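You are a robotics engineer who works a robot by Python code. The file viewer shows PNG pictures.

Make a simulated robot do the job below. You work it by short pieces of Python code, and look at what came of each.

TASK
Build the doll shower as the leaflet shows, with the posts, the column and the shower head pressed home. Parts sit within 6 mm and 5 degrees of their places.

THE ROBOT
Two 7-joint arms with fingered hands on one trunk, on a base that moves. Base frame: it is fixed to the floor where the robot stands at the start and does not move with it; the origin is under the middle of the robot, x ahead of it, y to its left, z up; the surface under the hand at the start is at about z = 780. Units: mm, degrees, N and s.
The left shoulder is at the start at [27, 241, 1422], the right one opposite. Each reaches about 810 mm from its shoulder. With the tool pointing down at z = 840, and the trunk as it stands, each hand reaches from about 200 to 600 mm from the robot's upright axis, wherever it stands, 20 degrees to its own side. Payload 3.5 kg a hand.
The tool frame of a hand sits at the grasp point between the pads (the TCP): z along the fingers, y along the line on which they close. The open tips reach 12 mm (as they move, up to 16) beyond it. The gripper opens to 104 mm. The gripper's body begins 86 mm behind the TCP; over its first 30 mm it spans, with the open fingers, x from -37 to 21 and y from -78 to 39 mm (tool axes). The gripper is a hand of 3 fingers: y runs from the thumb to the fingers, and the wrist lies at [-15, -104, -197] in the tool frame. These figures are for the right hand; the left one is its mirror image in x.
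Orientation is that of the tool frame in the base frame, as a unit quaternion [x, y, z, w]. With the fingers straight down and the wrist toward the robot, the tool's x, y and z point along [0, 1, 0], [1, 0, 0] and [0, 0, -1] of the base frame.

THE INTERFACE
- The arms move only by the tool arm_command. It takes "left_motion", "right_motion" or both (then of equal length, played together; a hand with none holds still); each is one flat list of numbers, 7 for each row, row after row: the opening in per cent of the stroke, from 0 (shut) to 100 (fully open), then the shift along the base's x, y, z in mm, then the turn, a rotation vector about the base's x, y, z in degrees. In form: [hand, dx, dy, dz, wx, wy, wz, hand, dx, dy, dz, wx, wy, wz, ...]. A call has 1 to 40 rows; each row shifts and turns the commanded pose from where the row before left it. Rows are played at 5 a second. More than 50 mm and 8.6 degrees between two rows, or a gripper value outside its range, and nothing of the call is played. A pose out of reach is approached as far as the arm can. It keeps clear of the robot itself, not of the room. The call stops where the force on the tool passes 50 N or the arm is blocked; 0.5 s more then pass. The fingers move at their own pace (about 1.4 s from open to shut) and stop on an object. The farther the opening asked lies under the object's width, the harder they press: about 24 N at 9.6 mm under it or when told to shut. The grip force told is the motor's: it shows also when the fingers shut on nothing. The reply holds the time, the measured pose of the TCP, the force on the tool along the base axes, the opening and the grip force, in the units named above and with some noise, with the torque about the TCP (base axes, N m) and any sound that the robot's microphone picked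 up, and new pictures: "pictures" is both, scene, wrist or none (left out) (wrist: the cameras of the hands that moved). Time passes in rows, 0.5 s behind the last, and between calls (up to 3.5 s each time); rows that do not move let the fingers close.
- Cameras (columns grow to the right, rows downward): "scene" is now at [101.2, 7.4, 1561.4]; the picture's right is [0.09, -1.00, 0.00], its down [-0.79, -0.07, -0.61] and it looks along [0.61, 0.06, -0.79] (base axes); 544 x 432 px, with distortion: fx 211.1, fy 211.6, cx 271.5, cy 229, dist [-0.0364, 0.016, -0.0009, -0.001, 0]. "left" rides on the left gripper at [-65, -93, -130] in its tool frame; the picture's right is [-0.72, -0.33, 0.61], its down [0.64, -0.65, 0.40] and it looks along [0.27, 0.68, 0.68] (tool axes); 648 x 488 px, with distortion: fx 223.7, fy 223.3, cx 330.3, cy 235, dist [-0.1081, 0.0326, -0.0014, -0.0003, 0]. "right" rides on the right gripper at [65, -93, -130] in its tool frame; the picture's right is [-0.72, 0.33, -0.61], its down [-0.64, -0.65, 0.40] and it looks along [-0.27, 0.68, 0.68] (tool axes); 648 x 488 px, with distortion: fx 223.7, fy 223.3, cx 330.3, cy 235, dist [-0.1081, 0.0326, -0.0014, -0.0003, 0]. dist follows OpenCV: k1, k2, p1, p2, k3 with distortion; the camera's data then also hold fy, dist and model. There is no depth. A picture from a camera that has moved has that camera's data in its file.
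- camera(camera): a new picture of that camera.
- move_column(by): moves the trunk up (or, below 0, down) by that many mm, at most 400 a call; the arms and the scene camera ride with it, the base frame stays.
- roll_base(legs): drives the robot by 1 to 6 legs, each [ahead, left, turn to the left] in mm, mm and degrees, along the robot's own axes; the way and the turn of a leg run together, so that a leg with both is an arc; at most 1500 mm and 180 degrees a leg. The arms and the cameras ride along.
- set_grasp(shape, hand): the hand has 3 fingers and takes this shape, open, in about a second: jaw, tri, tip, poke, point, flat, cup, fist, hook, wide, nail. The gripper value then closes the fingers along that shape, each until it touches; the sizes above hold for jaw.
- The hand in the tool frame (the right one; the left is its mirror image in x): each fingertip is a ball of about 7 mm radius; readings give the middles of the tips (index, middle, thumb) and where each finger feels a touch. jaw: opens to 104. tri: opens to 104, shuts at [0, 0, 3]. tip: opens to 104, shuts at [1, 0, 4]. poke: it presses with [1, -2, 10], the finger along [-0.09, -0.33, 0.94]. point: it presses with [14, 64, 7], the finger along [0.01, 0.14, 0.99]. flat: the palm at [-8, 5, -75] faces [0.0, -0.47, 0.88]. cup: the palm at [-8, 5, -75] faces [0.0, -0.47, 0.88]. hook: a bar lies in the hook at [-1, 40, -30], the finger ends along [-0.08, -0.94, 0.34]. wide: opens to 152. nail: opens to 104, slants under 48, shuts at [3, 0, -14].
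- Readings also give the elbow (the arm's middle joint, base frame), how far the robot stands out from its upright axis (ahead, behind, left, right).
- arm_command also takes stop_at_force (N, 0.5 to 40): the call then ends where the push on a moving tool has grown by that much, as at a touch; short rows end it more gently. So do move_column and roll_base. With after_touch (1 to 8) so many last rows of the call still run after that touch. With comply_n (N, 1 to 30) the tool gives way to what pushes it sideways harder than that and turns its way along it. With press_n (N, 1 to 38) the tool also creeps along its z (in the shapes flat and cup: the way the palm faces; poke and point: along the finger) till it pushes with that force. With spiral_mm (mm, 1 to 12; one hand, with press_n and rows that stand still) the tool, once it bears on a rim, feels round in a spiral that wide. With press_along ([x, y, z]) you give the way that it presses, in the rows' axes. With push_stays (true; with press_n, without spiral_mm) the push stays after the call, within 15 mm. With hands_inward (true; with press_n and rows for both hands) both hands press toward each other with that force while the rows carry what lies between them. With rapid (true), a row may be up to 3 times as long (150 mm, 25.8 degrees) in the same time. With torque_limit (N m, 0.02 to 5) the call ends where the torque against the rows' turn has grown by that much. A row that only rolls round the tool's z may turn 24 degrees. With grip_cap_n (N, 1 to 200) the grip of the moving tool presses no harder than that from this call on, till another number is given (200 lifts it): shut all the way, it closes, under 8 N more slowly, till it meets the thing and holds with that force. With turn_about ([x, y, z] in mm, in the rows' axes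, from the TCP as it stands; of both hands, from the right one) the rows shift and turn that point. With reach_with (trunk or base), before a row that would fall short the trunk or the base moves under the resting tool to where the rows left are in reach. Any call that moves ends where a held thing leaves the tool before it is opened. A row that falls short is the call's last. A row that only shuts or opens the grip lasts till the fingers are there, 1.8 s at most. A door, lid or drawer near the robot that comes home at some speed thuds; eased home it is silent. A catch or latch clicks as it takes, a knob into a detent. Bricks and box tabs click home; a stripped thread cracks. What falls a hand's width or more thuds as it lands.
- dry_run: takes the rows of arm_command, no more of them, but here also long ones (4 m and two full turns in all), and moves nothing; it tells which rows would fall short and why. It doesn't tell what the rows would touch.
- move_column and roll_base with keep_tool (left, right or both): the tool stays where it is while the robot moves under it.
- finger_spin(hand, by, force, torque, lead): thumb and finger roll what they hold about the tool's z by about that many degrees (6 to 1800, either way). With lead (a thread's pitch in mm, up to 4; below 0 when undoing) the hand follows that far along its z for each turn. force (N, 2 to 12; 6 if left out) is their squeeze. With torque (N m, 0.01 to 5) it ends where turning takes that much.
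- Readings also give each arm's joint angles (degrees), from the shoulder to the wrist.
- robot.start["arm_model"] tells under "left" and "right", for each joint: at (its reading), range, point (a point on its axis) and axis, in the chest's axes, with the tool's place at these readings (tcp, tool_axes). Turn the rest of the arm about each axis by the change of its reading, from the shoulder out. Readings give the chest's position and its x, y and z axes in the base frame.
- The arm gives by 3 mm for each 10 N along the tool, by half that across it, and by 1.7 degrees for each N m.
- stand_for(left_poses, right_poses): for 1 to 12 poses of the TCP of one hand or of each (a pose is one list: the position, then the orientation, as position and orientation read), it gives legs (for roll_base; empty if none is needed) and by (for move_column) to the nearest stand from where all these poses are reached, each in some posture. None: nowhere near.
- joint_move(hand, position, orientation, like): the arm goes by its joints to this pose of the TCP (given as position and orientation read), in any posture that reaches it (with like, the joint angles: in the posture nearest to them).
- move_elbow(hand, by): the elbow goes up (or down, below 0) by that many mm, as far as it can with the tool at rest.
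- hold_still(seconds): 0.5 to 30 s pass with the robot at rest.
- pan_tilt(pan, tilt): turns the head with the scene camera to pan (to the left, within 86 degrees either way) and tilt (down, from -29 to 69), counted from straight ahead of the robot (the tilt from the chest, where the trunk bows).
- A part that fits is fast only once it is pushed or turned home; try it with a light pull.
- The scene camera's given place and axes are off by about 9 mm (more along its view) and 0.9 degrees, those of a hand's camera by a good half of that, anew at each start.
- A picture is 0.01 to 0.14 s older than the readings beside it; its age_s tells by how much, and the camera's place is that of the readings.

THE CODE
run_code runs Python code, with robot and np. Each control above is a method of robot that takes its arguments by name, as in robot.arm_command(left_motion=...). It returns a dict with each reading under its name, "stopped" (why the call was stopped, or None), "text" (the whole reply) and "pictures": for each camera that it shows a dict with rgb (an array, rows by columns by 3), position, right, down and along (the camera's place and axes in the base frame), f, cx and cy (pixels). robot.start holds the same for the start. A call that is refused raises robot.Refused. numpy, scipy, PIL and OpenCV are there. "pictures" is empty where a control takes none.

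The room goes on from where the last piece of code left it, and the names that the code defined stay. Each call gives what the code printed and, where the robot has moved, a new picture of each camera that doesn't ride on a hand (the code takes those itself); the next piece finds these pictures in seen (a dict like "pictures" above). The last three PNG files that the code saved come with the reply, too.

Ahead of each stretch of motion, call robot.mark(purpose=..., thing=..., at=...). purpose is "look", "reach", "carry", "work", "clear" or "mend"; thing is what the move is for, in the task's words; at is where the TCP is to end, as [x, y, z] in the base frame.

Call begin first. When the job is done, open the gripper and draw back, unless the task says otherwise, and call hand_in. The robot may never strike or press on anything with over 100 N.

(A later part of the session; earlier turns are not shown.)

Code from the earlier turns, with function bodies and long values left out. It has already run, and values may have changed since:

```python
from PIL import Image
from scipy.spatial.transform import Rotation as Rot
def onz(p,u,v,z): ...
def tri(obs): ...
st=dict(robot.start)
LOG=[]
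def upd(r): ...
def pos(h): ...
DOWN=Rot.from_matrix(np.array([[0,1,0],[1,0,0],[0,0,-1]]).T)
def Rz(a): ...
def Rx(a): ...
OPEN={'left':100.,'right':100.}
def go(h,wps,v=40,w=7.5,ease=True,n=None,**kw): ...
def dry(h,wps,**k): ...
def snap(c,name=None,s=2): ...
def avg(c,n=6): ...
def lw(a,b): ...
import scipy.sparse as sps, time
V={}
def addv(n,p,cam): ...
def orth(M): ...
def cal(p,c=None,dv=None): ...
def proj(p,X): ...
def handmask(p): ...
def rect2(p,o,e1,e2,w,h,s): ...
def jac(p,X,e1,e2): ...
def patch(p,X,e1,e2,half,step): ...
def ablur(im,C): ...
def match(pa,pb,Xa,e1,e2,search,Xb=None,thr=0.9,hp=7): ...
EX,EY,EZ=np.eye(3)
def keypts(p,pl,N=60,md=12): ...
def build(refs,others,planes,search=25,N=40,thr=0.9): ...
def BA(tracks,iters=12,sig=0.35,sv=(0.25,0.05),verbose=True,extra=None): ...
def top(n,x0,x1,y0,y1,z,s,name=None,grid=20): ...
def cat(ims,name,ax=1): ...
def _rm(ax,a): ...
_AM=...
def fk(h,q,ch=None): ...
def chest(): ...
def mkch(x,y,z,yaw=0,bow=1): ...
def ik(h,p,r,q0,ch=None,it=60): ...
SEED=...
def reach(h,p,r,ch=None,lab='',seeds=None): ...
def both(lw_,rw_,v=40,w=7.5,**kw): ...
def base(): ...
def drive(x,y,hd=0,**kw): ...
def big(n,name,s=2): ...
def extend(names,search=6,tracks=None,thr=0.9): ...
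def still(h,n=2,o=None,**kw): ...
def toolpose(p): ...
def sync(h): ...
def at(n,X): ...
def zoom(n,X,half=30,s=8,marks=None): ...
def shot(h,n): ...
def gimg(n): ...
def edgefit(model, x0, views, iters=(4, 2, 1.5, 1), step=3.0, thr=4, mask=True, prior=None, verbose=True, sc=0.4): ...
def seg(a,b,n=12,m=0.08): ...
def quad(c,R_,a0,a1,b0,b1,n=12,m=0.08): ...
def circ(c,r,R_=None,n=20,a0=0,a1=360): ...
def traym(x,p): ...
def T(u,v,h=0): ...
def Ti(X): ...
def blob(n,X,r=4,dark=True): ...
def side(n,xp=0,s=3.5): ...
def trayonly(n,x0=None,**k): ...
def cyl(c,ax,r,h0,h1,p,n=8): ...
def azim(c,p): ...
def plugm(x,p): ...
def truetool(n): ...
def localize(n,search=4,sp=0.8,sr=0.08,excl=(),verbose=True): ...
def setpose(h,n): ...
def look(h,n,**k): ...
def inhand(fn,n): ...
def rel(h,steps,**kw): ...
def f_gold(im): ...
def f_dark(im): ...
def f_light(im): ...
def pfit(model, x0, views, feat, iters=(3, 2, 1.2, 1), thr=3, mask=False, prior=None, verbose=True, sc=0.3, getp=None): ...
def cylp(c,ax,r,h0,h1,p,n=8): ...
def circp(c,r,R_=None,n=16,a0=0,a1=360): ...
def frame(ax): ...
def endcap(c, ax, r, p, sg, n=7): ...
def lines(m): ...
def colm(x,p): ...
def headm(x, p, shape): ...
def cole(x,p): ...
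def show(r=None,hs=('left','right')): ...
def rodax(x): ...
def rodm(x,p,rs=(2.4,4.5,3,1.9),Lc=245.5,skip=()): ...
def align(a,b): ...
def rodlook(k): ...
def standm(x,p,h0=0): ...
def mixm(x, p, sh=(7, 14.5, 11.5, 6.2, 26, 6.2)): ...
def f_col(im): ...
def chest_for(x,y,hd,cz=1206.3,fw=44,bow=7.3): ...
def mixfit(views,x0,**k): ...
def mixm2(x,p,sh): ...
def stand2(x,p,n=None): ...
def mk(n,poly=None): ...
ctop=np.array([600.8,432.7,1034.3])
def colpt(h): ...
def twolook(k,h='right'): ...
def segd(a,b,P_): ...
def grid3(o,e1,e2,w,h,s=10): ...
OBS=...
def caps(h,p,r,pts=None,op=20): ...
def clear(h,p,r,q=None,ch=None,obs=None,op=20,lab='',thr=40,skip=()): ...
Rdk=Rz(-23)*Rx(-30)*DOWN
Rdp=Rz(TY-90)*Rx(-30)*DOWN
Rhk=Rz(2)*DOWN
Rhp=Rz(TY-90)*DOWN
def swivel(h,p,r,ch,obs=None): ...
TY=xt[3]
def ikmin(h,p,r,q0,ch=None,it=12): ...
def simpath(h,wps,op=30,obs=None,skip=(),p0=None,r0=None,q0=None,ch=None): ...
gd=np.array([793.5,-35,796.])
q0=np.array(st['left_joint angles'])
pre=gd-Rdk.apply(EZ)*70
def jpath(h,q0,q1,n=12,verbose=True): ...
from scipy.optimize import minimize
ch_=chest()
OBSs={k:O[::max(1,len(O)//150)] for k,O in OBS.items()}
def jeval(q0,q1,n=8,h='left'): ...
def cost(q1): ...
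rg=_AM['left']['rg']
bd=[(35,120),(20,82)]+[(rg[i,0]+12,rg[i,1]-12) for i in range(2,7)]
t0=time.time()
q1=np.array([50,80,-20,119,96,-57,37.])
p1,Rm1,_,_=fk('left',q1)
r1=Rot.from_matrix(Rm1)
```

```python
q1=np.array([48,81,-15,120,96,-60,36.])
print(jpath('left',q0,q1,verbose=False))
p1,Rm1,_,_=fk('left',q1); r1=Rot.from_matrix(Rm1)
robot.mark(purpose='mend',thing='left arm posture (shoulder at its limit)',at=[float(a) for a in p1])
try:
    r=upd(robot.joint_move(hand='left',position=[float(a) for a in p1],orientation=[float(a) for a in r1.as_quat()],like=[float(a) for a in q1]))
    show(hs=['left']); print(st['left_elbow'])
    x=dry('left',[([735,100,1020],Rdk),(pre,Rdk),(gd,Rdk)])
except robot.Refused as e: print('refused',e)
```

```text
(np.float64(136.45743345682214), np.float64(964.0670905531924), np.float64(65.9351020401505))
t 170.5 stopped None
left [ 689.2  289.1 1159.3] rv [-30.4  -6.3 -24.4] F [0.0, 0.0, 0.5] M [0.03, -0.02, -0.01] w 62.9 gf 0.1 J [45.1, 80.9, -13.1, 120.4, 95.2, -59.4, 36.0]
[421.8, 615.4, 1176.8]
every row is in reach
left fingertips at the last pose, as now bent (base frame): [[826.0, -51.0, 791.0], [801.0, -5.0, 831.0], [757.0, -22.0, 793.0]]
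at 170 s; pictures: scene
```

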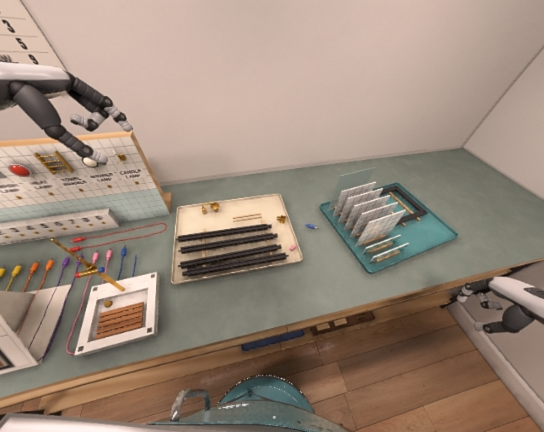

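```python
dish_top=colpt(231.5+25); gplace=colpt(166.5)+Rz(TY).apply([-9.5,0,13])
print('gplace',gplace)
for b_ in [(165.9,127.2,-15),(168,70,-12),(168,30,-10)]:
    c_=chest_for(*b_); print(b_,np.round(c_[0]))
    for lab,p_,r_ in [('mid',[735,100,1020],Rdk),('pre',pre,Rdk),('pick',gd,Rdk),('above',gplace+[0,0,85],Rdp),('place',gplace,Rdp),('headpick',[872,228,799],Rhk),('headplace',ctop+[0,0,5],Rhp)]:
        reach('left',p_,r_,c_,lab,seeds=[[60,40,-60,80,30,-20,60],[40,70,-20,110,90,-50,40]]); swivel('left',p_,r_,c_)
```

```text
gplace [592.  430.6 982.3]
(165.9, 127.2, -15) [ 208.  116. 1206.]
mid         l err 0 margin 41 q [ 78.  48. -67. 103.  70. -55.  56.] elbow [ 549.  486. 1139.] wrist [ 682.  244. 1183.]
   swivel clearance [147, 71, 12, 67, 143] D 406
pre         l err 0 margin 41 q [ 69.  18. -72.  56.  70. -36.  34.] elbow [ 563.  338. 1072.] wrist [ 755.  141. 1020.]
   swivel clearance [176, 121, 73, 57, 90] D 540
pick        l err 0 margin 30 q [ 65.   7. -72.  40.  73. -29.  25.] elbow [ 544.  286. 1050.] wrist [741. 109. 959.]
   swivel clearance [181, 147, 118, 105, 116] D 565
above       l err 0 margin 15 q [  82.   84.  -68.   90.  135. -100.  -46.] elbow [ 422.  615. 1199.] wrist [ 692.  546. 1231.]
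   swivel clearance [6, 57, 72, 114, 146] D 451
place       l err 0 margin 25 q [ 69.  83. -70.  89. 133. -90. -57.] elbow [ 423.  614. 1184.] wrist [ 692.  546. 1146.]
   swivel clearance [-11, 28, 24, 47, 72] D 454
headpick    l err 0 margin 52 q [ 62.  29. -65.  60.  31. -56.  56.] elbow [ 548.  402. 1056.] wrist [767. 239. 996.]
   swivel clearance [111, 78, 33, 10, 42] D 531
headplace   l err 0 margin 32 q [ 90. 100. -78. 112. 125. -74. -60.] elbow [ 345.  641. 1213.] wrist [ 605.  538. 1237.]
   swivel clearance [23, 80, 106, 139, 148] D 372
(168, 70, -12) [ 211.   61. 1206.]
mid         l err 0 margin 41 q [ 78.  52. -69. 103.  77. -52.  48.] elbow [ 520.  468. 1147.] wrist [ 682.  244. 1183.]
   swivel clearance [160, 92, 36, 75, 146] D 406
pre         l err 0 margin 45 q [ 69.  22. -73.  60.  75. -36.  29.] elbow [ 552.  326. 1073.] wrist [ 755.  141. 1020.]
   swivel clearance [195, 146, 93, 70, 100] D 531
pick        l err 0 margin 37 q [ 64.  14. -73.  48.  76. -30.  23.] elbow [ 539.  282. 1047.] wrist [741. 109. 959.]
   swivel clearance [214, 169, 130, 109, 121] D 553
above       l err 0 margin 7 q [  86.   81.  -71.   79.  133. -108.  -54.] elbow [ 414.  564. 1198.] wrist [ 692.  546. 1231.]
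   swivel clearance [25, 60, 89, 120, 147] D 484
place       l err 0 margin 20 q [ 95.  81. -98.  78. -45.  95. 114.] elbow [ 417.  562. 1196.] wrist [ 692.  546. 1146.]
   swivel clearance [-5, 32, 39, 54, 73] D 487
headpick    l err 0 margin 55 q [ 63.  32. -67.  60.  35. -52.  51.] elbow [ 534.  379. 1063.] wrist [767. 239. 996.]
   swivel clearance [111, 100, 59, 34, 55] D 532
headplace   l err 0 margin 35 q [ 89.  98. -76. 102. 126. -80. -69.] elbow [ 331.  591. 1212.] wrist [ 605.  538. 1237.]
   swivel clearance [34, 89, 117, 142, 148] D 408
(168, 30, -10) [ 211.   22. 1206.]
mid         l err 0 margin 42 q [ 79.  55. -69. 102.  83. -51.  41.] elbow [ 498.  451. 1151.] wrist [ 682.  244. 1183.]
   swivel clearance [169, 107, 55, 85, 150] D 411
pre         l err 0 margin 48 q [ 69.  25. -73.  61.  80. -37.  23.] elbow [ 540.  313. 1074.] wrist [ 755.  141. 1020.]
   swivel clearance [195, 166, 112, 86, 112] D 529
pick        l err 0 margin 40 q [ 64.  17. -73.  51.  80. -31.  18.] elbow [ 531.  272. 1046.] wrist [741. 109. 959.]
   swivel clearance [228, 188, 145, 120, 131] D 549
above       l err 0 margin 2 q [  92.   77.  -77.   69.  131. -113.  -60.] elbow [ 415.  523. 1201.] wrist [ 692.  546. 1231.]
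   swivel clearance [45, 66, 104, 127, 147] D 510
place       l err 0 margin 14 q [ 95.  77. -99.  68. -45. 101. 107.] elbow [ 418.  522. 1195.] wrist [ 692.  546. 1146.]
   swivel clearance [6, 31, 50, 60, 75] D 513
headpick    l err 0 margin 55 q [ 65.  33. -69.  57.  40. -48.  46.] elbow [ 524.  358. 1069.] wrist [767. 239. 996.]
   swivel clearance [111, 111, 79, 55, 70] D 537
headplace   l err 0 margin 30 q [ 88.  95. -76.  94. 127. -85. -75.] elbow [ 326.  554. 1211.] wrist [ 605.  538. 1237.]
   swivel clearance [46, 91, 124, 144, 148] D 437
at 170 s; pictures: none, as the robot has not moved
```

```python
def elbowcl(h='left'):
    q=np.array(st[h+'_joint angles']); p,Rm_,pts,_=fk(h,q)
    c={on:int(min((segd(a,b_,O).min()-rr) for k,(a,b_,rr) in caps(h,p,Rot.from_matrix(Rm_),pts,60).items() if k in('fore','upper'))) for on,O in OBS.items()}
    print('elbow',st[h+'_elbow'],c); return min(c.values())
sync('left')
robot.mark(purpose='reach',thing='soap dish',at=[float(a) for a in gd])
go('left',[([765,110,1010],Rdk,50)],ease=False)
if elbowcl()>50 and st['left_joint angles'][1]<90:
    go('left',[(pre,Rdk,42)],ease=False); elbowcl()
    shot('left','L14'); addv('S17',snap('scene'),'scene')
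    big('L14','a.png',2)
    Image.fromarray(zoom('L14',[793,-36,790],half=50,s=9,marks=[[792,-39,791],[798,-27,795]])).save('c.png')
```

```text
t 172.3 stopped None
left [ 763.6  108.1 1009.1] rv [-29.8   6.5 -22.7] F [0.0, 0.5, -0.3] M [0.0, 0.01, 0.06] w 51.8 gf 0.0 J [61.0, 37.4, -41.6, 95.5, 63.8, -68.0, 41.8]
elbow [544.1, 449.8, 1074.4] {'leaflet': 98, 'column': 13, 'board': 175}
at 172 s; pictures: scene
```

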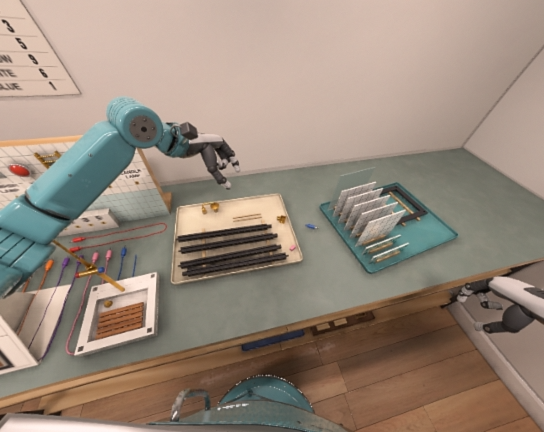

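```python
addv('S17',snap('scene'),'scene')
a_=zoom('S16',colpt(150),half=45,s=7,marks=[colpt(231.5),colpt(121.5)]); b_=zoom('S17',colpt(150),half=45,s=7,marks=[colpt(231.5),colpt(121.5)])
cat([a_,b_],'a.png')
robot.mark(purpose='reach',thing='soap dish (elbow up over the column)',at=[float(a) for a in gd])
r=upd(robot.move_elbow(hand='left',by=110)); show(hs=['left']); elbowcl()
```

```text
t 173.8 stopped None
left [ 763.1  108.1 1009.5] rv [-29.8   6.4 -22.5] F [-0.1, -0.6, 0.0] M [-0.04, 0.02, 0.0] w 51.8 gf 0.0 J [93.1, 48.7, -89.4, 95.9, 81.3, -41.8, 52.1]
elbow [560.4, 483.0, 1186.1] {'leaflet': 124, 'column': 99, 'board': 174}
at 174 s; pictures: scene, a.png
```

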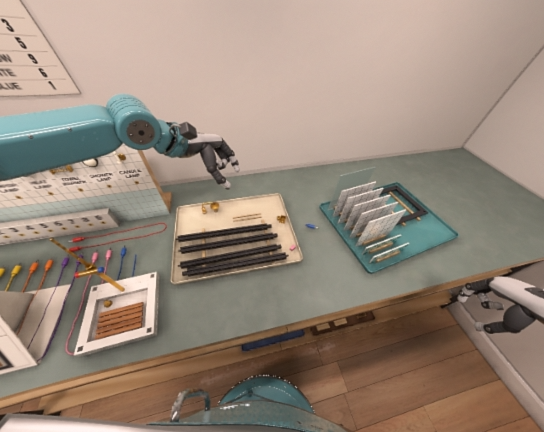

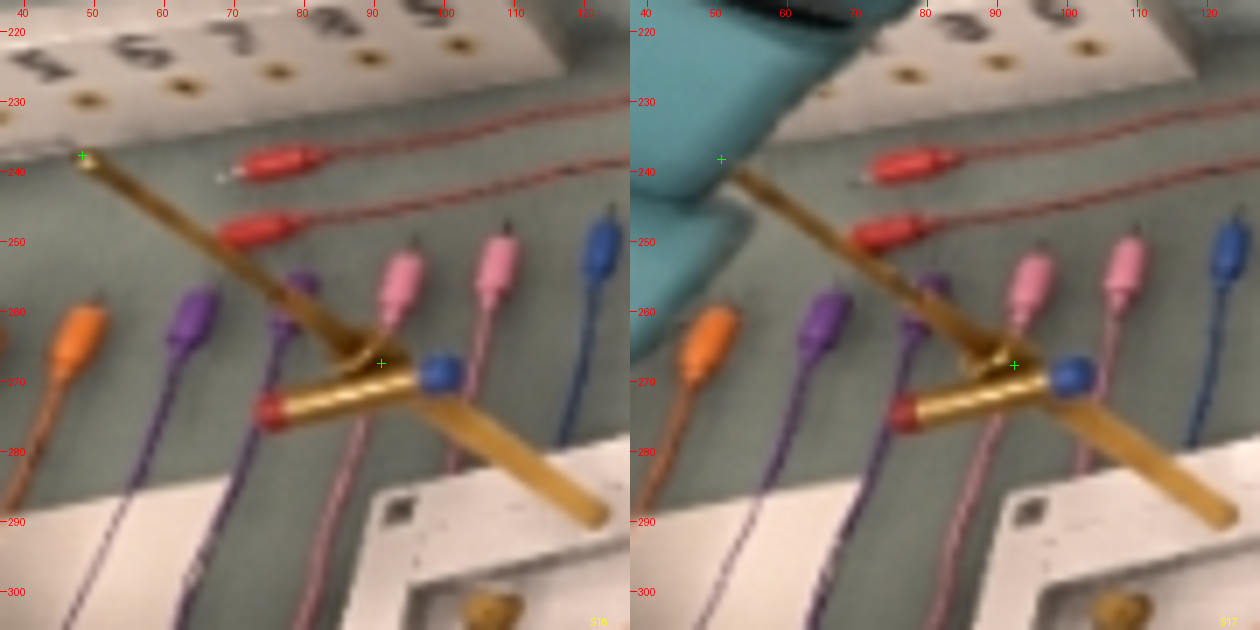

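```python
sync('left')
go('left',[((pos('left')+pre)/2,Rdk,45)],ease=False)
if elbowcl()>45:
    go('left',[(pre,Rdk,42)],ease=False); elbowcl()
    shot('left','L14'); addv('S18',snap('scene'),'scene')
    big('L14','a.png',2)
    Image.fromarray(zoom('L14',[793,-36,790],half=50,s=9,marks=[[792,-39,791],[798,-27,795]])).save('c.png')
```

```text
t 174.9 stopped None
left [785.9  52.  935.4] rv [-29.3   5.9 -22.7] F [0.5, -0.2, 0.8] M [0.01, 0.01, 0.0] w 47.4 gf 0.2 J [86.5, 35.6, -92.5, 81.9, 75.0, -34.2, 53.4]
elbow [578.5, 421.8, 1149.2] {'leaflet': 140, 'column': 63, 'board': 169}
t 176.0 stopped None
left [808.   -3.5 857.9] rv [-30.    5.9 -22.3] F [0.0, 0.8, 0.3] M [-0.01, -0.02, -0.02] w 44.5 gf 0.0 J [77.7, 19.3, -90.7, 57.4, 80.4, -27.6, 40.6]
elbow [575.8, 342.6, 1102.5] {'leaflet': 196, 'column': 59, 'board': 188}
at 176 s; pictures: scene, a.png, c.png
```

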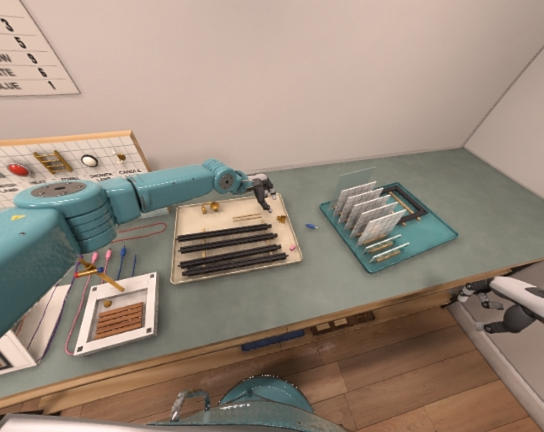

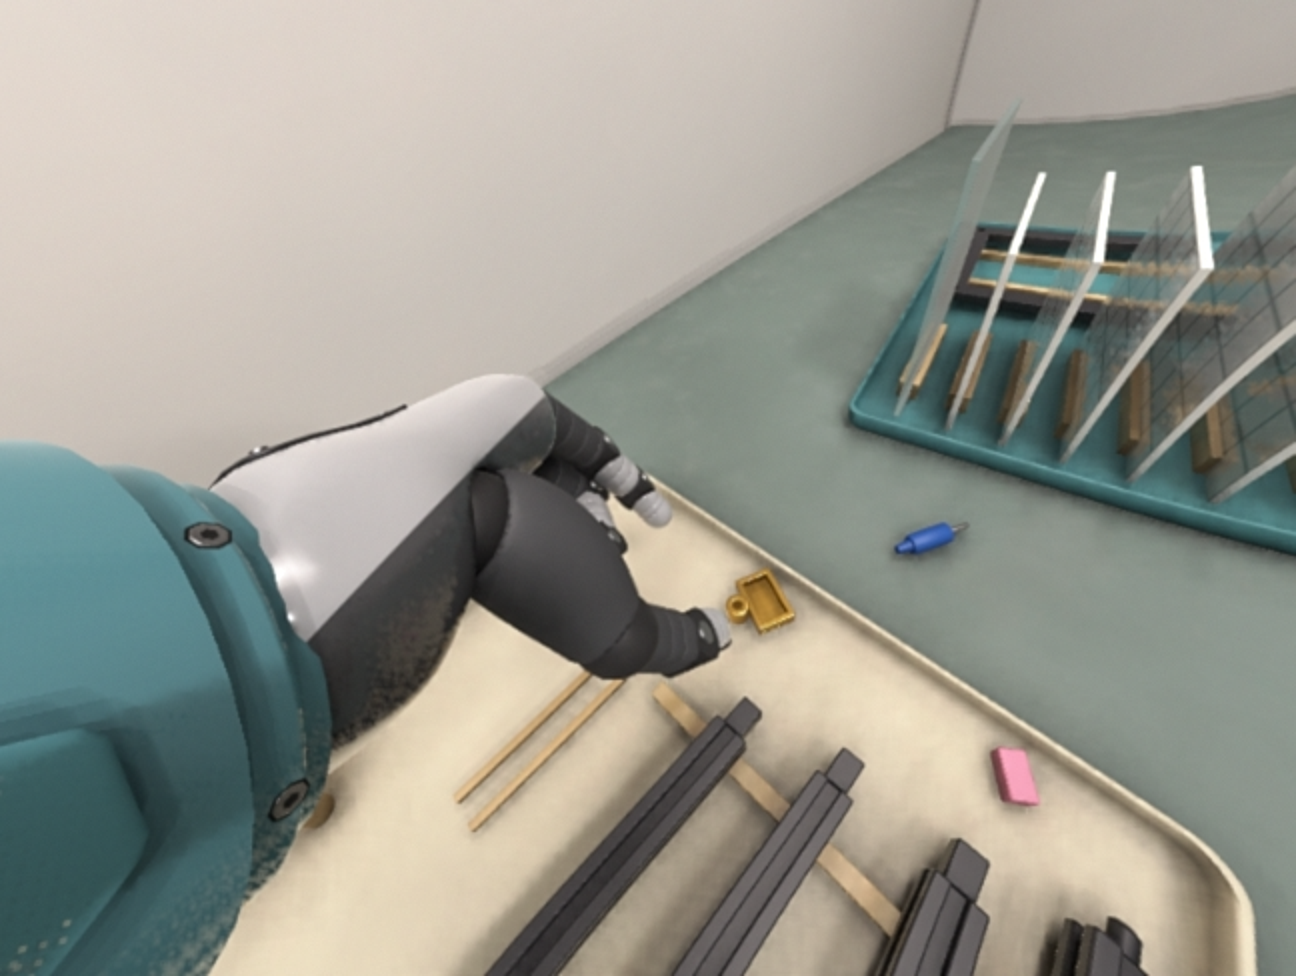

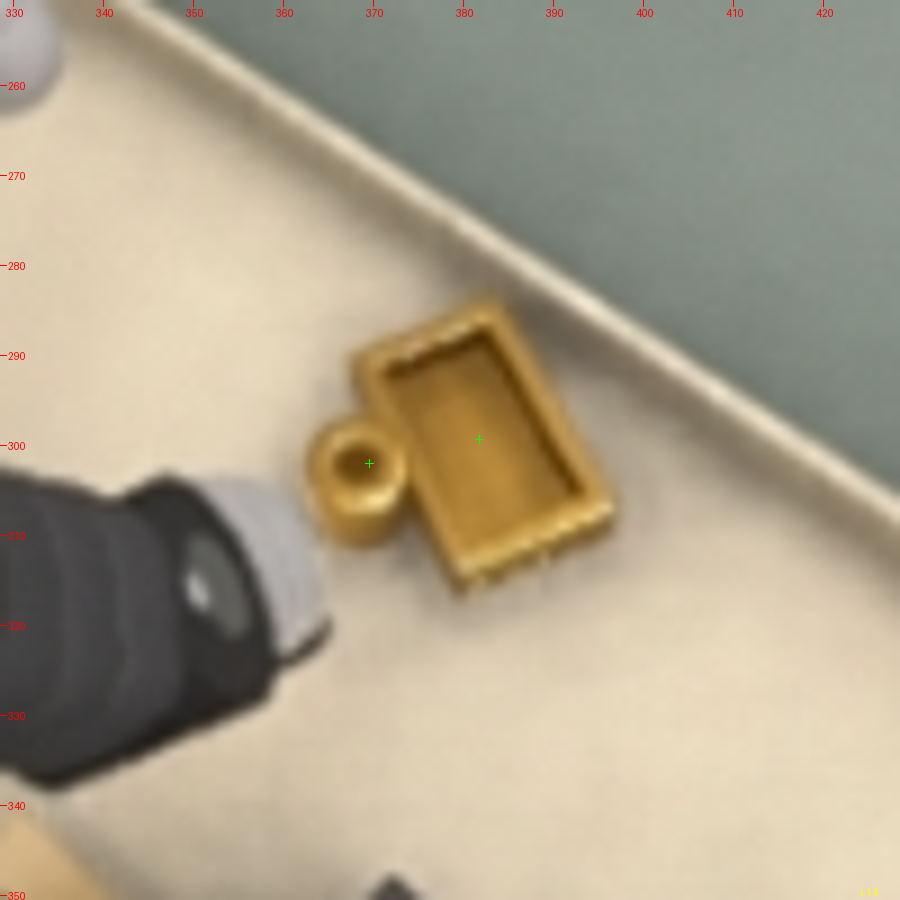

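```python
p=cal('L14')
pts_=[(367.3,290.0),(383.7,283.6),(397.0,307.1),(379.8,314.3)]
Q=np.array([onz(p,u,v,791) for u,v in pts_]); print(Q, Q.mean(0))
for i in range(4): d=Q[(i+1)%4]-Q[i]; print(np.linalg.norm(d),np.degrees(np.arctan2(d[1],d[0])))
print('ring',onz(p,367.9,301.8,795))
print(tri([(p,367.9,301.8),(cal('L13'),363.9,283.3)]))
for k in range(3):
    s_=snap('left'); s_['cam']='left'; print(toolpose(s_)[0])
top('L14',750,840,-80,0,791,9,'a.png',grid=10)
top('L14',750,840,-80,0,783,9,'b.png',grid=10)
```

```text
[[810.3 -37.1 791. ]
 [802.3 -54.6 791. ]
 [775.4 -42.4 791. ]
 [783.1 -25.2 791. ]] [792.8 -39.9 791. ]
19.242333986682677 -114.59078977862949
29.511523083871523 155.59329904983747
18.879878003125413 65.97344427972833
29.70082635367946 -23.706860708034068
ring [799.3 -26.  795. ]
(array([797.3, -25.6, 799. ]), array([1.1, 1.1]))
[807.9  -3.3 855.9]
[807.9  -3.3 855.9]
[807.9  -3.3 855.9]
at 176 s; pictures: a.png, b.png
```

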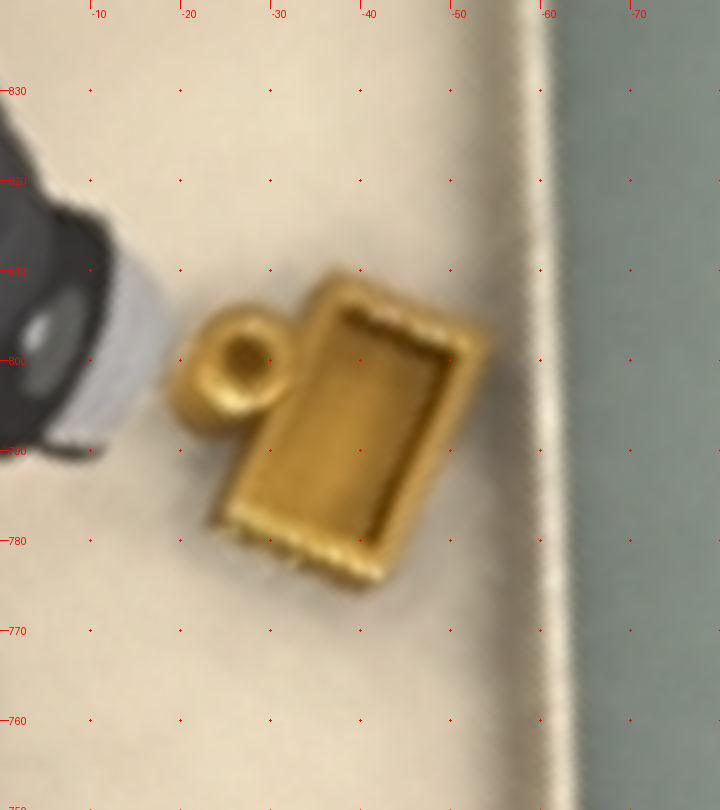

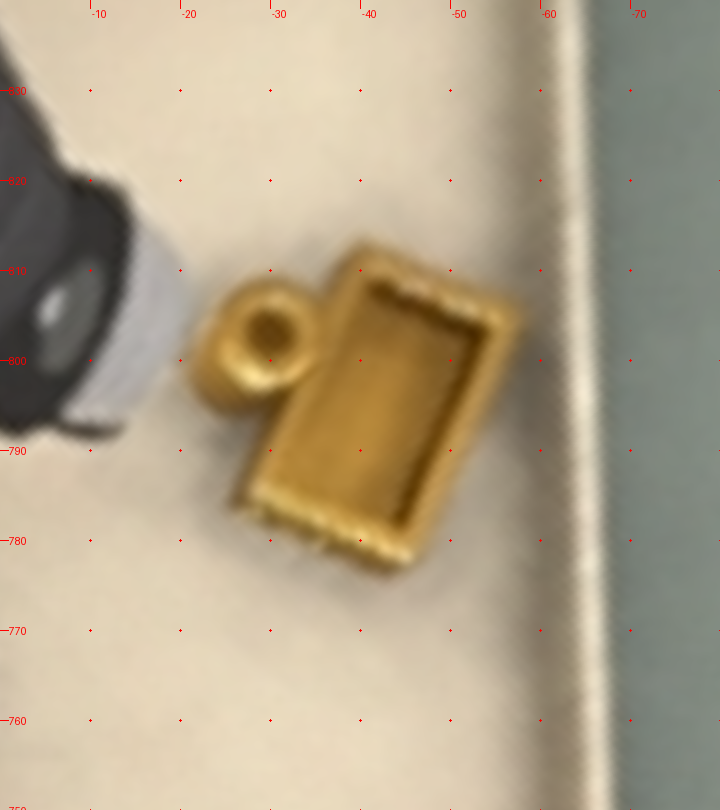

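```python
Rdk=Rz(-24)*Rx(-30)*DOWN
gd=np.array([795.1,-32.9,795.])
st['left_position']=np.array([807.9,-3.4,856.7])
go('left',[(gd+[0,2,22],Rdk,40),(gd+[0,0,8],Rdk,39)],v=25)
elbowcl()
shot('left','L15')
tp,tr=toolpose(V['L15']); print(tp)
p=cal('L15')
Image.fromarray(zoom('L15',[793,-38,790],half=50,s=9,marks=[np.vstack([Q,Q[:1]]),[799.3,-26,795]]+[tp+tr.apply(t) for t in st['left_fingertips']])).save('c.png')
```

```text
t 177.4 stopped None
left [795.3 -31.6 801.2] rv [-29.3   6.2 -23.4] F [-0.1, -0.2, -0.4] M [0.0, -0.02, 0.0] w 40.4 gf 0.0 J [71.3, 9.9, -88.1, 43.6, 84.5, -24.3, 29.3]
elbow [562.7, 298.0, 1067.8] {'leaflet': 238, 'column': 89, 'board': 217}
[794.3 -32.  799.8]
at 177 s; pictures: scene, c.png
```

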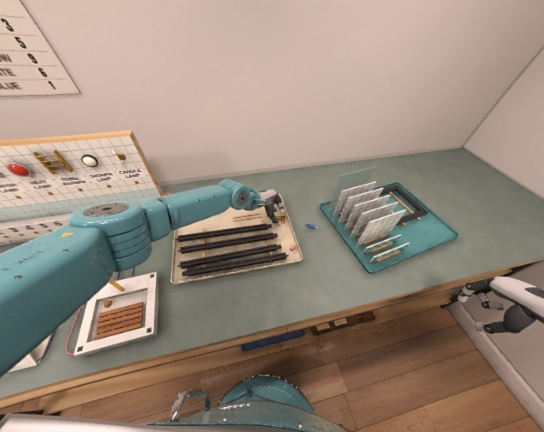

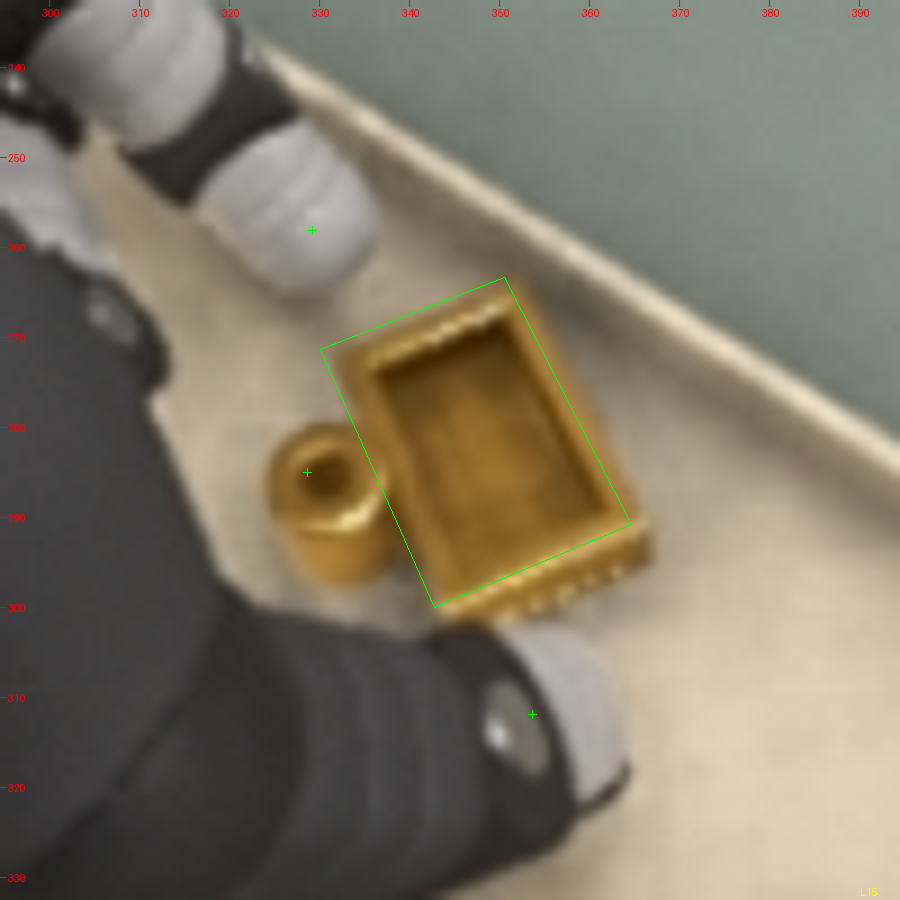

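```python
p=cal('L15')
pts2=[(331.9,271.1),(352.2,263.2),(366.3,290.8),(344.1,299.9)]
for z_ in (789,790,791,792):
    Q2=np.array([onz(p,u,v,z_) for u,v in pts2]); print(z_,Q2.mean(0),[round(float(np.linalg.norm(Q2[(i+1)%4]-Q2[i])),1) for i in range(4)],'tool',tr.inv().apply(Q2.mean(0)-tp))
print([tp+tr.apply(t) for t in st['left_fingertips']], st['left_fingertips'])
print(onz(p,330.7,285.3,794))
```

```text
789 [792.8 -41.5 789. ] [19.4, 29.9, 19.3, 30.0] tool [-2.7  2.6 14. ]
790 [792.3 -41.2 790. ] [19.2, 29.8, 19.2, 29.8] tool [-3.1  2.  13.1]
791 [791.8 -40.8 791. ] [19.1, 29.6, 19.0, 29.7] tool [-3.5  1.4 12.1]
792 [791.3 -40.4 792. ] [19.0, 29.4, 18.9, 29.5] tool [-3.9  0.8 11.2]
[array([818.1, -44.6, 795.9]), array([803. ,  -2.2, 836. ]), array([767.6, -22. , 797.8])] [[0.3, 26.9, 4.2], [8.6, -4.3, -46.7], [-0.4, -28.4, 2.7]]
[798.3 -27.1 794. ]
at 177 s; pictures: none, as the robot has not moved
```

```python
OPEN['left']=35.5
rel('left',[[0.6,-2.8,-1.5],[0,0,-1.5],[0,0,-1.5],[0,0,-1.5],[0,0,-1],[0,0,-1],[0,0,-1]],stop_at_force=2.5)
```

```text
t 179.3 stopped stopped in row 7 (left hand): the force on the tool changed by as much as was asked; the commanded pose now lies on the row's line, as far along as the tool got
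left [796.8 -32.9 796.3] rv [-29.3   6.2 -23.4] F [-0.5, 0.5, 0.5] M [0.04, 0.02, -0.02] w 38.3 gf 0.0 J [70.4, 8.2, -86.5, 40.2, 86.6, -24.5, 25.1]
  !! stopped in row 7 (left hand): the force on the tool changed by as much as was asked; the commanded pose now lies on the row's line, as far along as the tool got
  touch left [None, None, [5.5, -28.3, 10.6]] tips [[0.1, 26.6, 4.1], [8.6, -4.3, -46.7], [-0.3, -25.6, 2.5]]
at 179 s; pictures: scene
```

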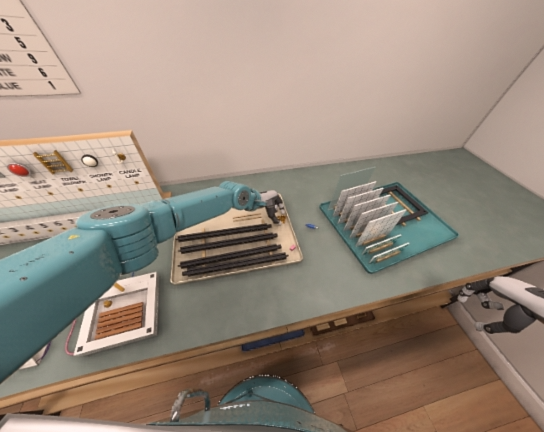

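```python
shot('left','L16'); 
still('left',3,o=0,grip_cap_n=7)
shot('left','L17'); tp,tr=toolpose(V['L17']); print(tp)
cat([zoom(n,[342,280],half=40,s=8) for n in ('L16','L17')],'c.png')
```

```text
t 181.5 stopped None
left [795.4 -35.4 797. ] rv [-29.4   6.3 -23.5] F [0.3, -0.2, 3.5] M [-0.04, 0.02, -0.02] w 27.4 gf 6.4 J [70.5, 8.3, -86.7, 40.6, 86.2, -24.3, 25.8]
  touch left [[0.8, 15.4, 4.9], None, [1.8, -15.3, 5.5]] tips [[-0.4, 20.5, 4.6], [9.4, -3.6, -58.3], [-0.9, -18.6, 2.3]]
[795.6 -34.4 796.6]
at 182 s; pictures: scene, c.png
```

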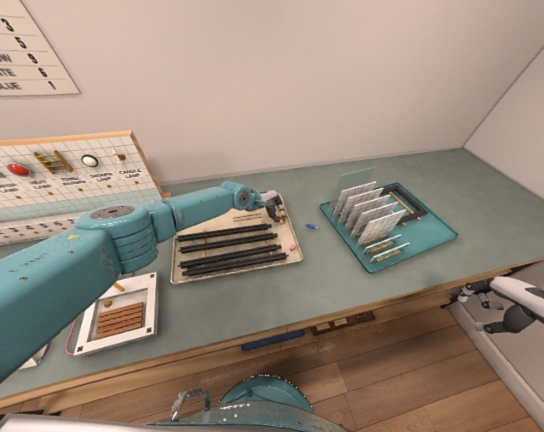

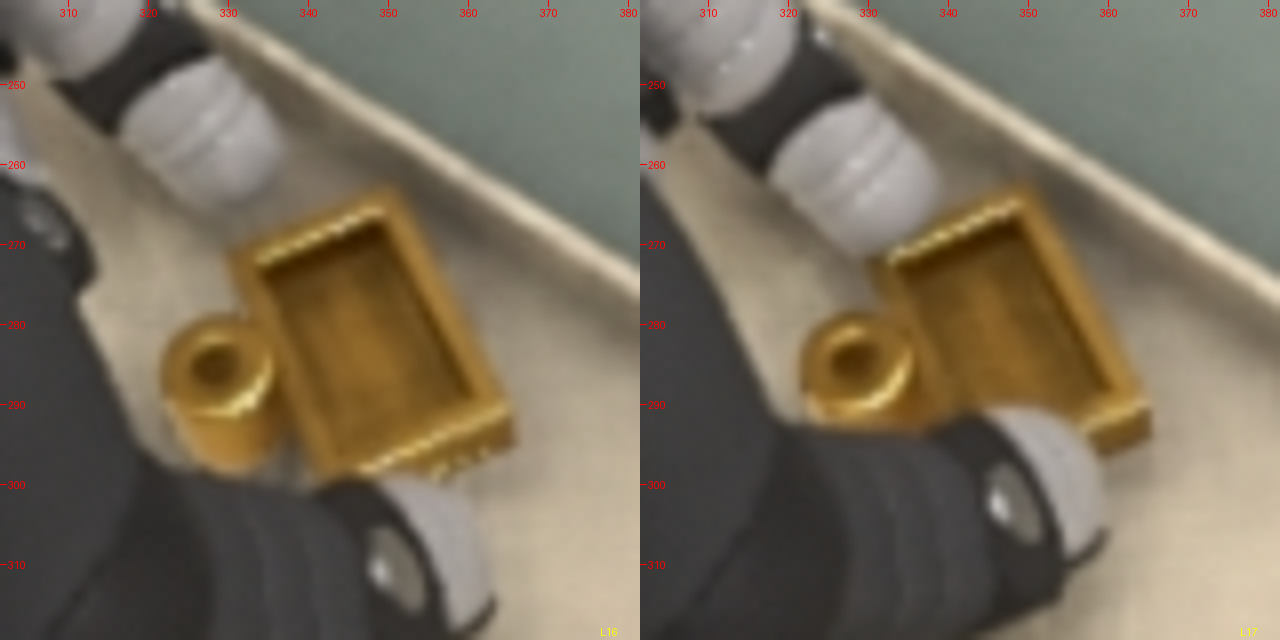

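```python
robot.mark(purpose='carry',thing='soap dish',at=[float(a) for a in gplace])
rel('left',[[0,0,2],[0,0,3],[0,1,5],[0,2,8]])
shot('left','L18'); tp,tr=toolpose(V['L18']); print(tp)
cat([zoom(n,[342,280],half=40,s=8) for n in ('L17','L18')],'c.png')
```

```text
t 183.3 stopped stopped in row 4 (left hand): the held thing left the tool; the commanded pose is now the measured one
left [794.6 -31.7 813.7] rv [-29.3   6.2 -23.3] F [-0.6, -0.4, -0.9] M [-0.01, -0.02, -0.01] w 12.4 gf 0.1 J [72.5, 11.5, -88.5, 46.9, 81.8, -25.3, 33.4]
  !! stopped in row 4 (left hand): the held thing left the tool; the commanded pose is now the measured one
[793.8 -31.  811.1]
at 184 s; pictures: scene, c.png
```

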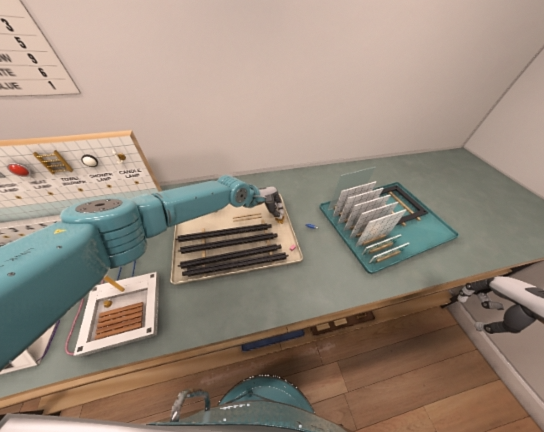

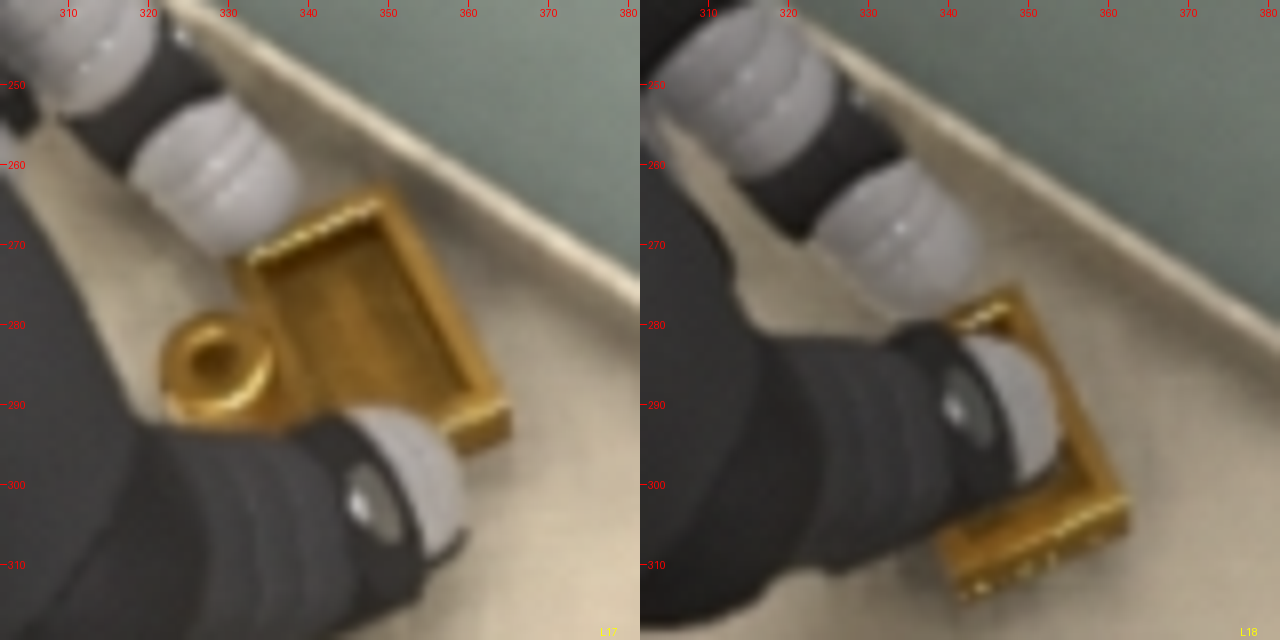

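```python
for e in LOG:
    for h in('left','right'):
        if e.get(h+'_shape')=='nail':
            print(e.get('clock'),h,e[h+'_position'],'w',e[h+'_grip_width'],'gf',e[h+'_finger_force'],'F',e[h+'_wrist_force'],'touch',e.get(h+'_touch'),'tips',e[h+'_fingertips'][0],e[h+'_fingertips'][2])
print([k for k in V])
```

```text
81.3 right [819.8, 150.6, 851.6] w 97.9 gf 0.1 F [-0.7, 0.3, 0.3] touch None tips [-0.2, 58.2, 2.6] [-0.1, -59.4, 2.2]
82.2 right [819.9, 149.2, 846.3] w 50.2 gf 0.1 F [-0.7, 0.2, -0.3] touch None tips [1.2, 31.1, -12.3] [0.2, -30.7, -13.5]
83.7 right [819.9, 149.4, 846.3] w 17.1 gf 0.1 F [0.0, -0.3, -0.4] touch None tips [3.4, 14.8, -13.6] [1.5, -15.5, -14.6]
85.0 right [820.2, 148.5, 800.4] w 17.2 gf 0.0 F [-0.6, 0.6, 0.0] touch None tips [3.4, 14.8, -13.6] [1.5, -15.5, -14.6]
87.6 right [821.7, 148.5, 776.5] w 16.9 gf 0.1 F [-0.6, 0.7, 0.8] touch [[5.8, 12.4, -5.9], None, None] tips [3.4, 14.8, -13.6] [1.5, -15.5, -14.6]
90.1 right [822.2, 148.0, 776.1] w 4.3 gf 5.6 F [1.2, -0.2, 3.3] touch [[5.4, 4.5, -10.8], None, [3.4, -3.8, -14.1]] tips [3.9, 6.8, -13.8] [3.6, -9.9, -16.2]
91.0 right [819.1, 146.4, 795.5] w 2.1 gf 5.0 F [0.3, 0.2, -0.3] touch [[2.7, 2.0, -9.1], None, [3.3, -3.6, -11.2]] tips [3.5, 6.9, -13.2] [2.9, -10.3, -14.2]
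94.6 right [818.7, 142.3, 932.1] w 2.2 gf 5.3 F [-0.7, 0.7, -0.8] touch [[2.0, 0.3, -10.1], None, [2.0, -3.8, -11.4]] tips [4.1, 6.4, -14.1] [2.9, -10.3, -14.2]
98.8 right [604.9, 435.9, 977.4] w 1.9 gf 5.6 F [-0.5, 0.3, -0.3] touch [[0.9, 0.8, -9.1], None, [2.1, -3.6, -10.4]] tips [3.3, 6.2, -14.5] [2.9, -10.3, -14.2]
100.4 right [604.9, 436.7, 951.6] w 1.9 gf 5.2 F [-0.5, 0.5, -0.1] touch [[1.1, 0.9, -8.4], None, [1.7, -4.1, -9.8]] tips [3.3, 6.2, -14.5] [2.9, -10.3, -14.2]
102.4 right [605.0, 438.8, 942.4] w 1.7 gf 5.3 F [-0.3, 0.5, -1.6] touch [[1.3, 1.1, -10.5], None, [4.1, -3.6, -11.4]] tips [3.3, 6.2, -14.5] [2.9, -10.3, -14.2]
103.8 right [604.6, 439.2, 937.6] w 1.5 gf 11.6 F [0.1, 0.5, 5.8] touch [[1.4, 0.4, -8.3], None, [6.1, -4.9, -10.2]] tips [3.3, 6.2, -14.5] [4.2, -9.7, -14.7]
105.7 right [605.3, 438.9, 930.1] w 0.2 gf 15.8 F [0.5, -0.5, 10.1] touch [[7.4, 2.0, -9.1], None, [6.3, -4.5, -10.5]] tips [4.4, 6.0, -13.8] [5.0, -9.4, -15.3]
106.1 right [605.4, 438.9, 930.1] w 0.2 gf 16.4 F [0.6, 0.1, 10.9] touch [[7.5, 1.7, -9.3], None, [6.0, -6.0, -9.8]] tips [4.4, 6.0, -13.8] [5.0, -9.4, -15.3]
107.3 right [602.6, 438.7, 935.3] w 0.2 gf 15.3 F [-0.7, -0.7, -6.0] touch [[5.0, 1.7, -7.7], None, [4.3, -5.0, -10.5]] tips [4.4, 6.0, -13.8] [4.0, -8.9, -14.9]
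108.4 right [604.5, 438.6, 933.3] w 0.2 gf 16.1 F [-0.2, 0.3, -5.3] touch [[5.0, 0.7, -9.0], None, [4.1, -4.5, -9.7]] tips [4.4, 6.0, -13.8] [4.0, -8.9, -14.9]
110.1 right [604.4, 439.0, 930.3] w 31.7 gf 0.1 F [0.6, 0.2, 1.0] touch None tips [1.8, 22.9, -13.7] [2.4, -24.1, -14.7]
111.3 right [606.6, 378.2, 954.5] w 46.6 gf 0.0 F [-0.7, -1.0, 0.1] touch None tips [1.7, 30.1, -13.8] [1.3, -30.4, -14.4]
113.9 right [797.1, 261.1, 876.3] w 94.8 gf 0.0 F [0.2, -0.6, 0.3] touch None tips [0.5, 55.0, 3.1] [-0.2, -59.1, 2.4]
['S', 'S1', 'L', 'L1', 'L2', 'L3', 'L4', 'L5', 'R', 'R1', 'S2', 'R2', 'R3', 'L6', 'S3', 'R4', 'L7', 'S4', 'R5', 'S5', 'L8', 'R6', 'R7', 'R8', 'R9', 'S6', 'R10', 'S7', 'L9', 'R11', 'R12', 'R13', 'R14', 'S8', 'R15', 'R16', 'R17', 'R18', 'R19', 'S9', 'R20', 'R21', 'R22', 'R23', 'R24', 'R25', 'R26', 'R27', 'R28', 'R29', 'R30', 'R31', 'S10', 'R32', 'R33', 'R34', 'R35', 'S11', 'R36', 'S12', 'R37', 'S13', 'R38', 'S138', 'R39', 'S139', 'R40', 'S140', 'R41', 'S141', 'R42', 'S142', 'R43', 'S143', 'R44', 'S144', 'R45', 'S145', 'R46', 'R47', 'R48', 'R49', 'R50', 'S150', 'R51', 'S151', 'R52', 'S152', 'R53', 'S153', 'R54', 'S154', 'R55', 'S155', 'L10', 'L11', 'S14', 'L12', 'S15', 'L13', 'S16', 'S17', 'L14', 'S18', 'L15', 'L16', 'L17', 'L18']
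at 184 s; pictures: none, as the robot has not moved
```

```python
top('L14',640,840,-80,70,804,5,'a.png',grid=10)
big('R28','b.png',1.5); big('R29','c.png',1.5)
for n in ['R26','R27','R28','R29','R30','R31','R32']: print(n,toolpose(V[n])[0])
```

```text
R26 [805.7 175.9 880.5]
R27 [819.4 161.9 817.7]
R28 [817.4 162.3 794.9]
R29 [817.5 162.3 795.1]
R30 [818.8 161.  809.5]
R31 [819.7 149.5 845.7]
R32 [818.8 147.7 798.7]
at 184 s; pictures: a.png, b.png, c.png
```

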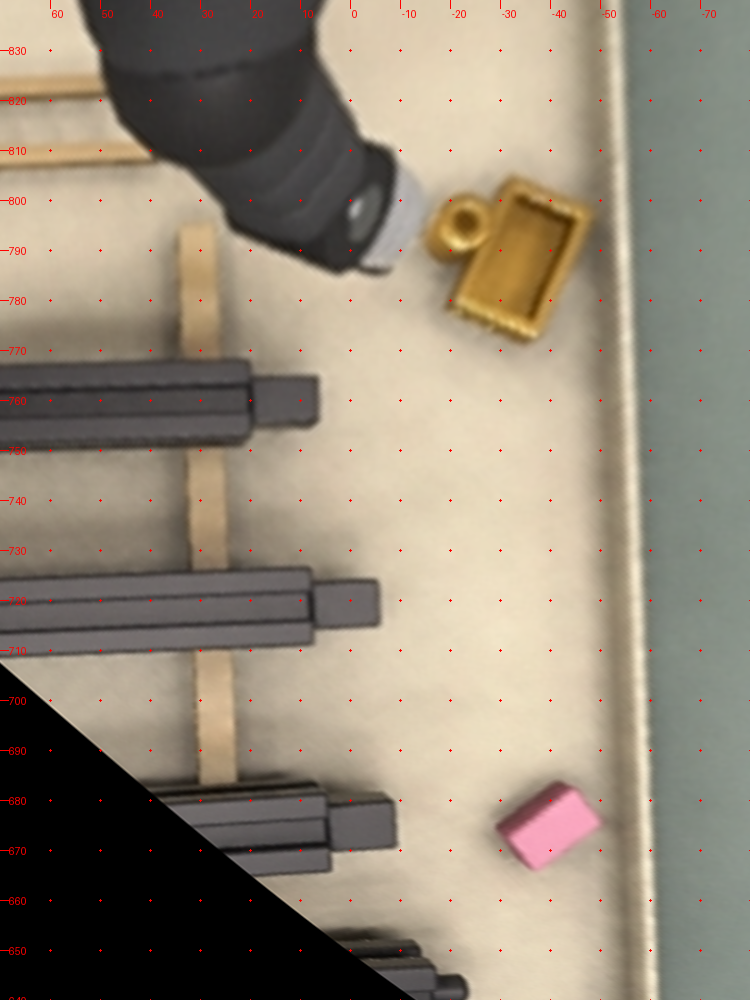

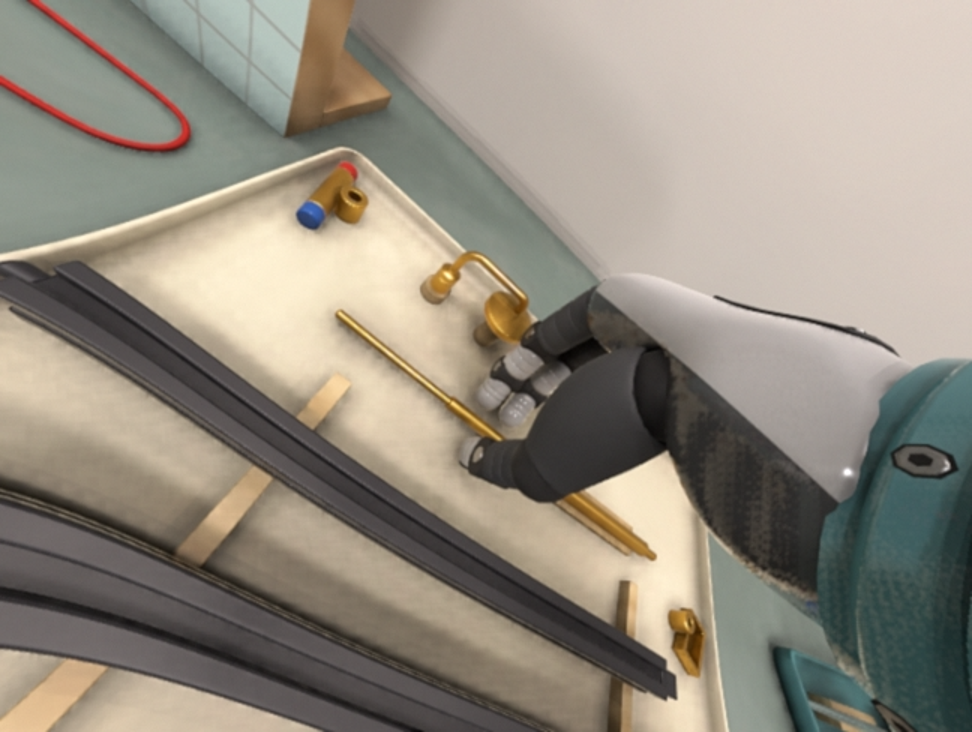

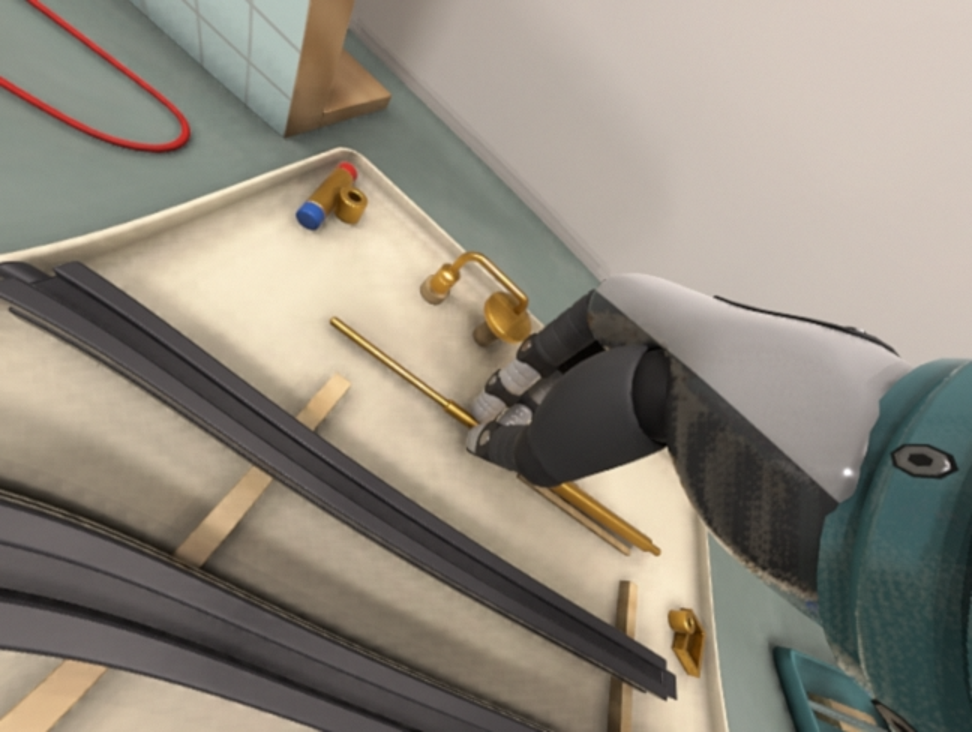

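```python
mk_=[]
ims=[]
for n in ['R31','R32','R33']:
    t_,r_=toolpose(V[n])
    # mirrored dish outline for lean 25
    a=np.radians(25); hx=np.array([-np.cos(a),0,-np.sin(a)]); upv=np.array([np.sin(a),0,-np.cos(a)]); c_=np.array([3,0,-10.])
    ring=c_+9.5*hx+8*upv
    cir=np.array([ring+6*(np.cos(t)*hx+np.sin(t)*EY) for t in np.linspace(0,6.3,16)])
    box=np.array([c_+4*upv+s1*hx+s2*EY for s1,s2 in [(5,15),(5,-15),(-14.3,-15),(-14.3,15),(5,15)]])
    ims.append(zoom(n,t_+r_.apply(c_),half=60,s=4,marks=[t_+r_.apply(cir),t_+r_.apply(box)]))
cat(ims,'a.png')
```

```text
at 184 s; pictures: a.png
```

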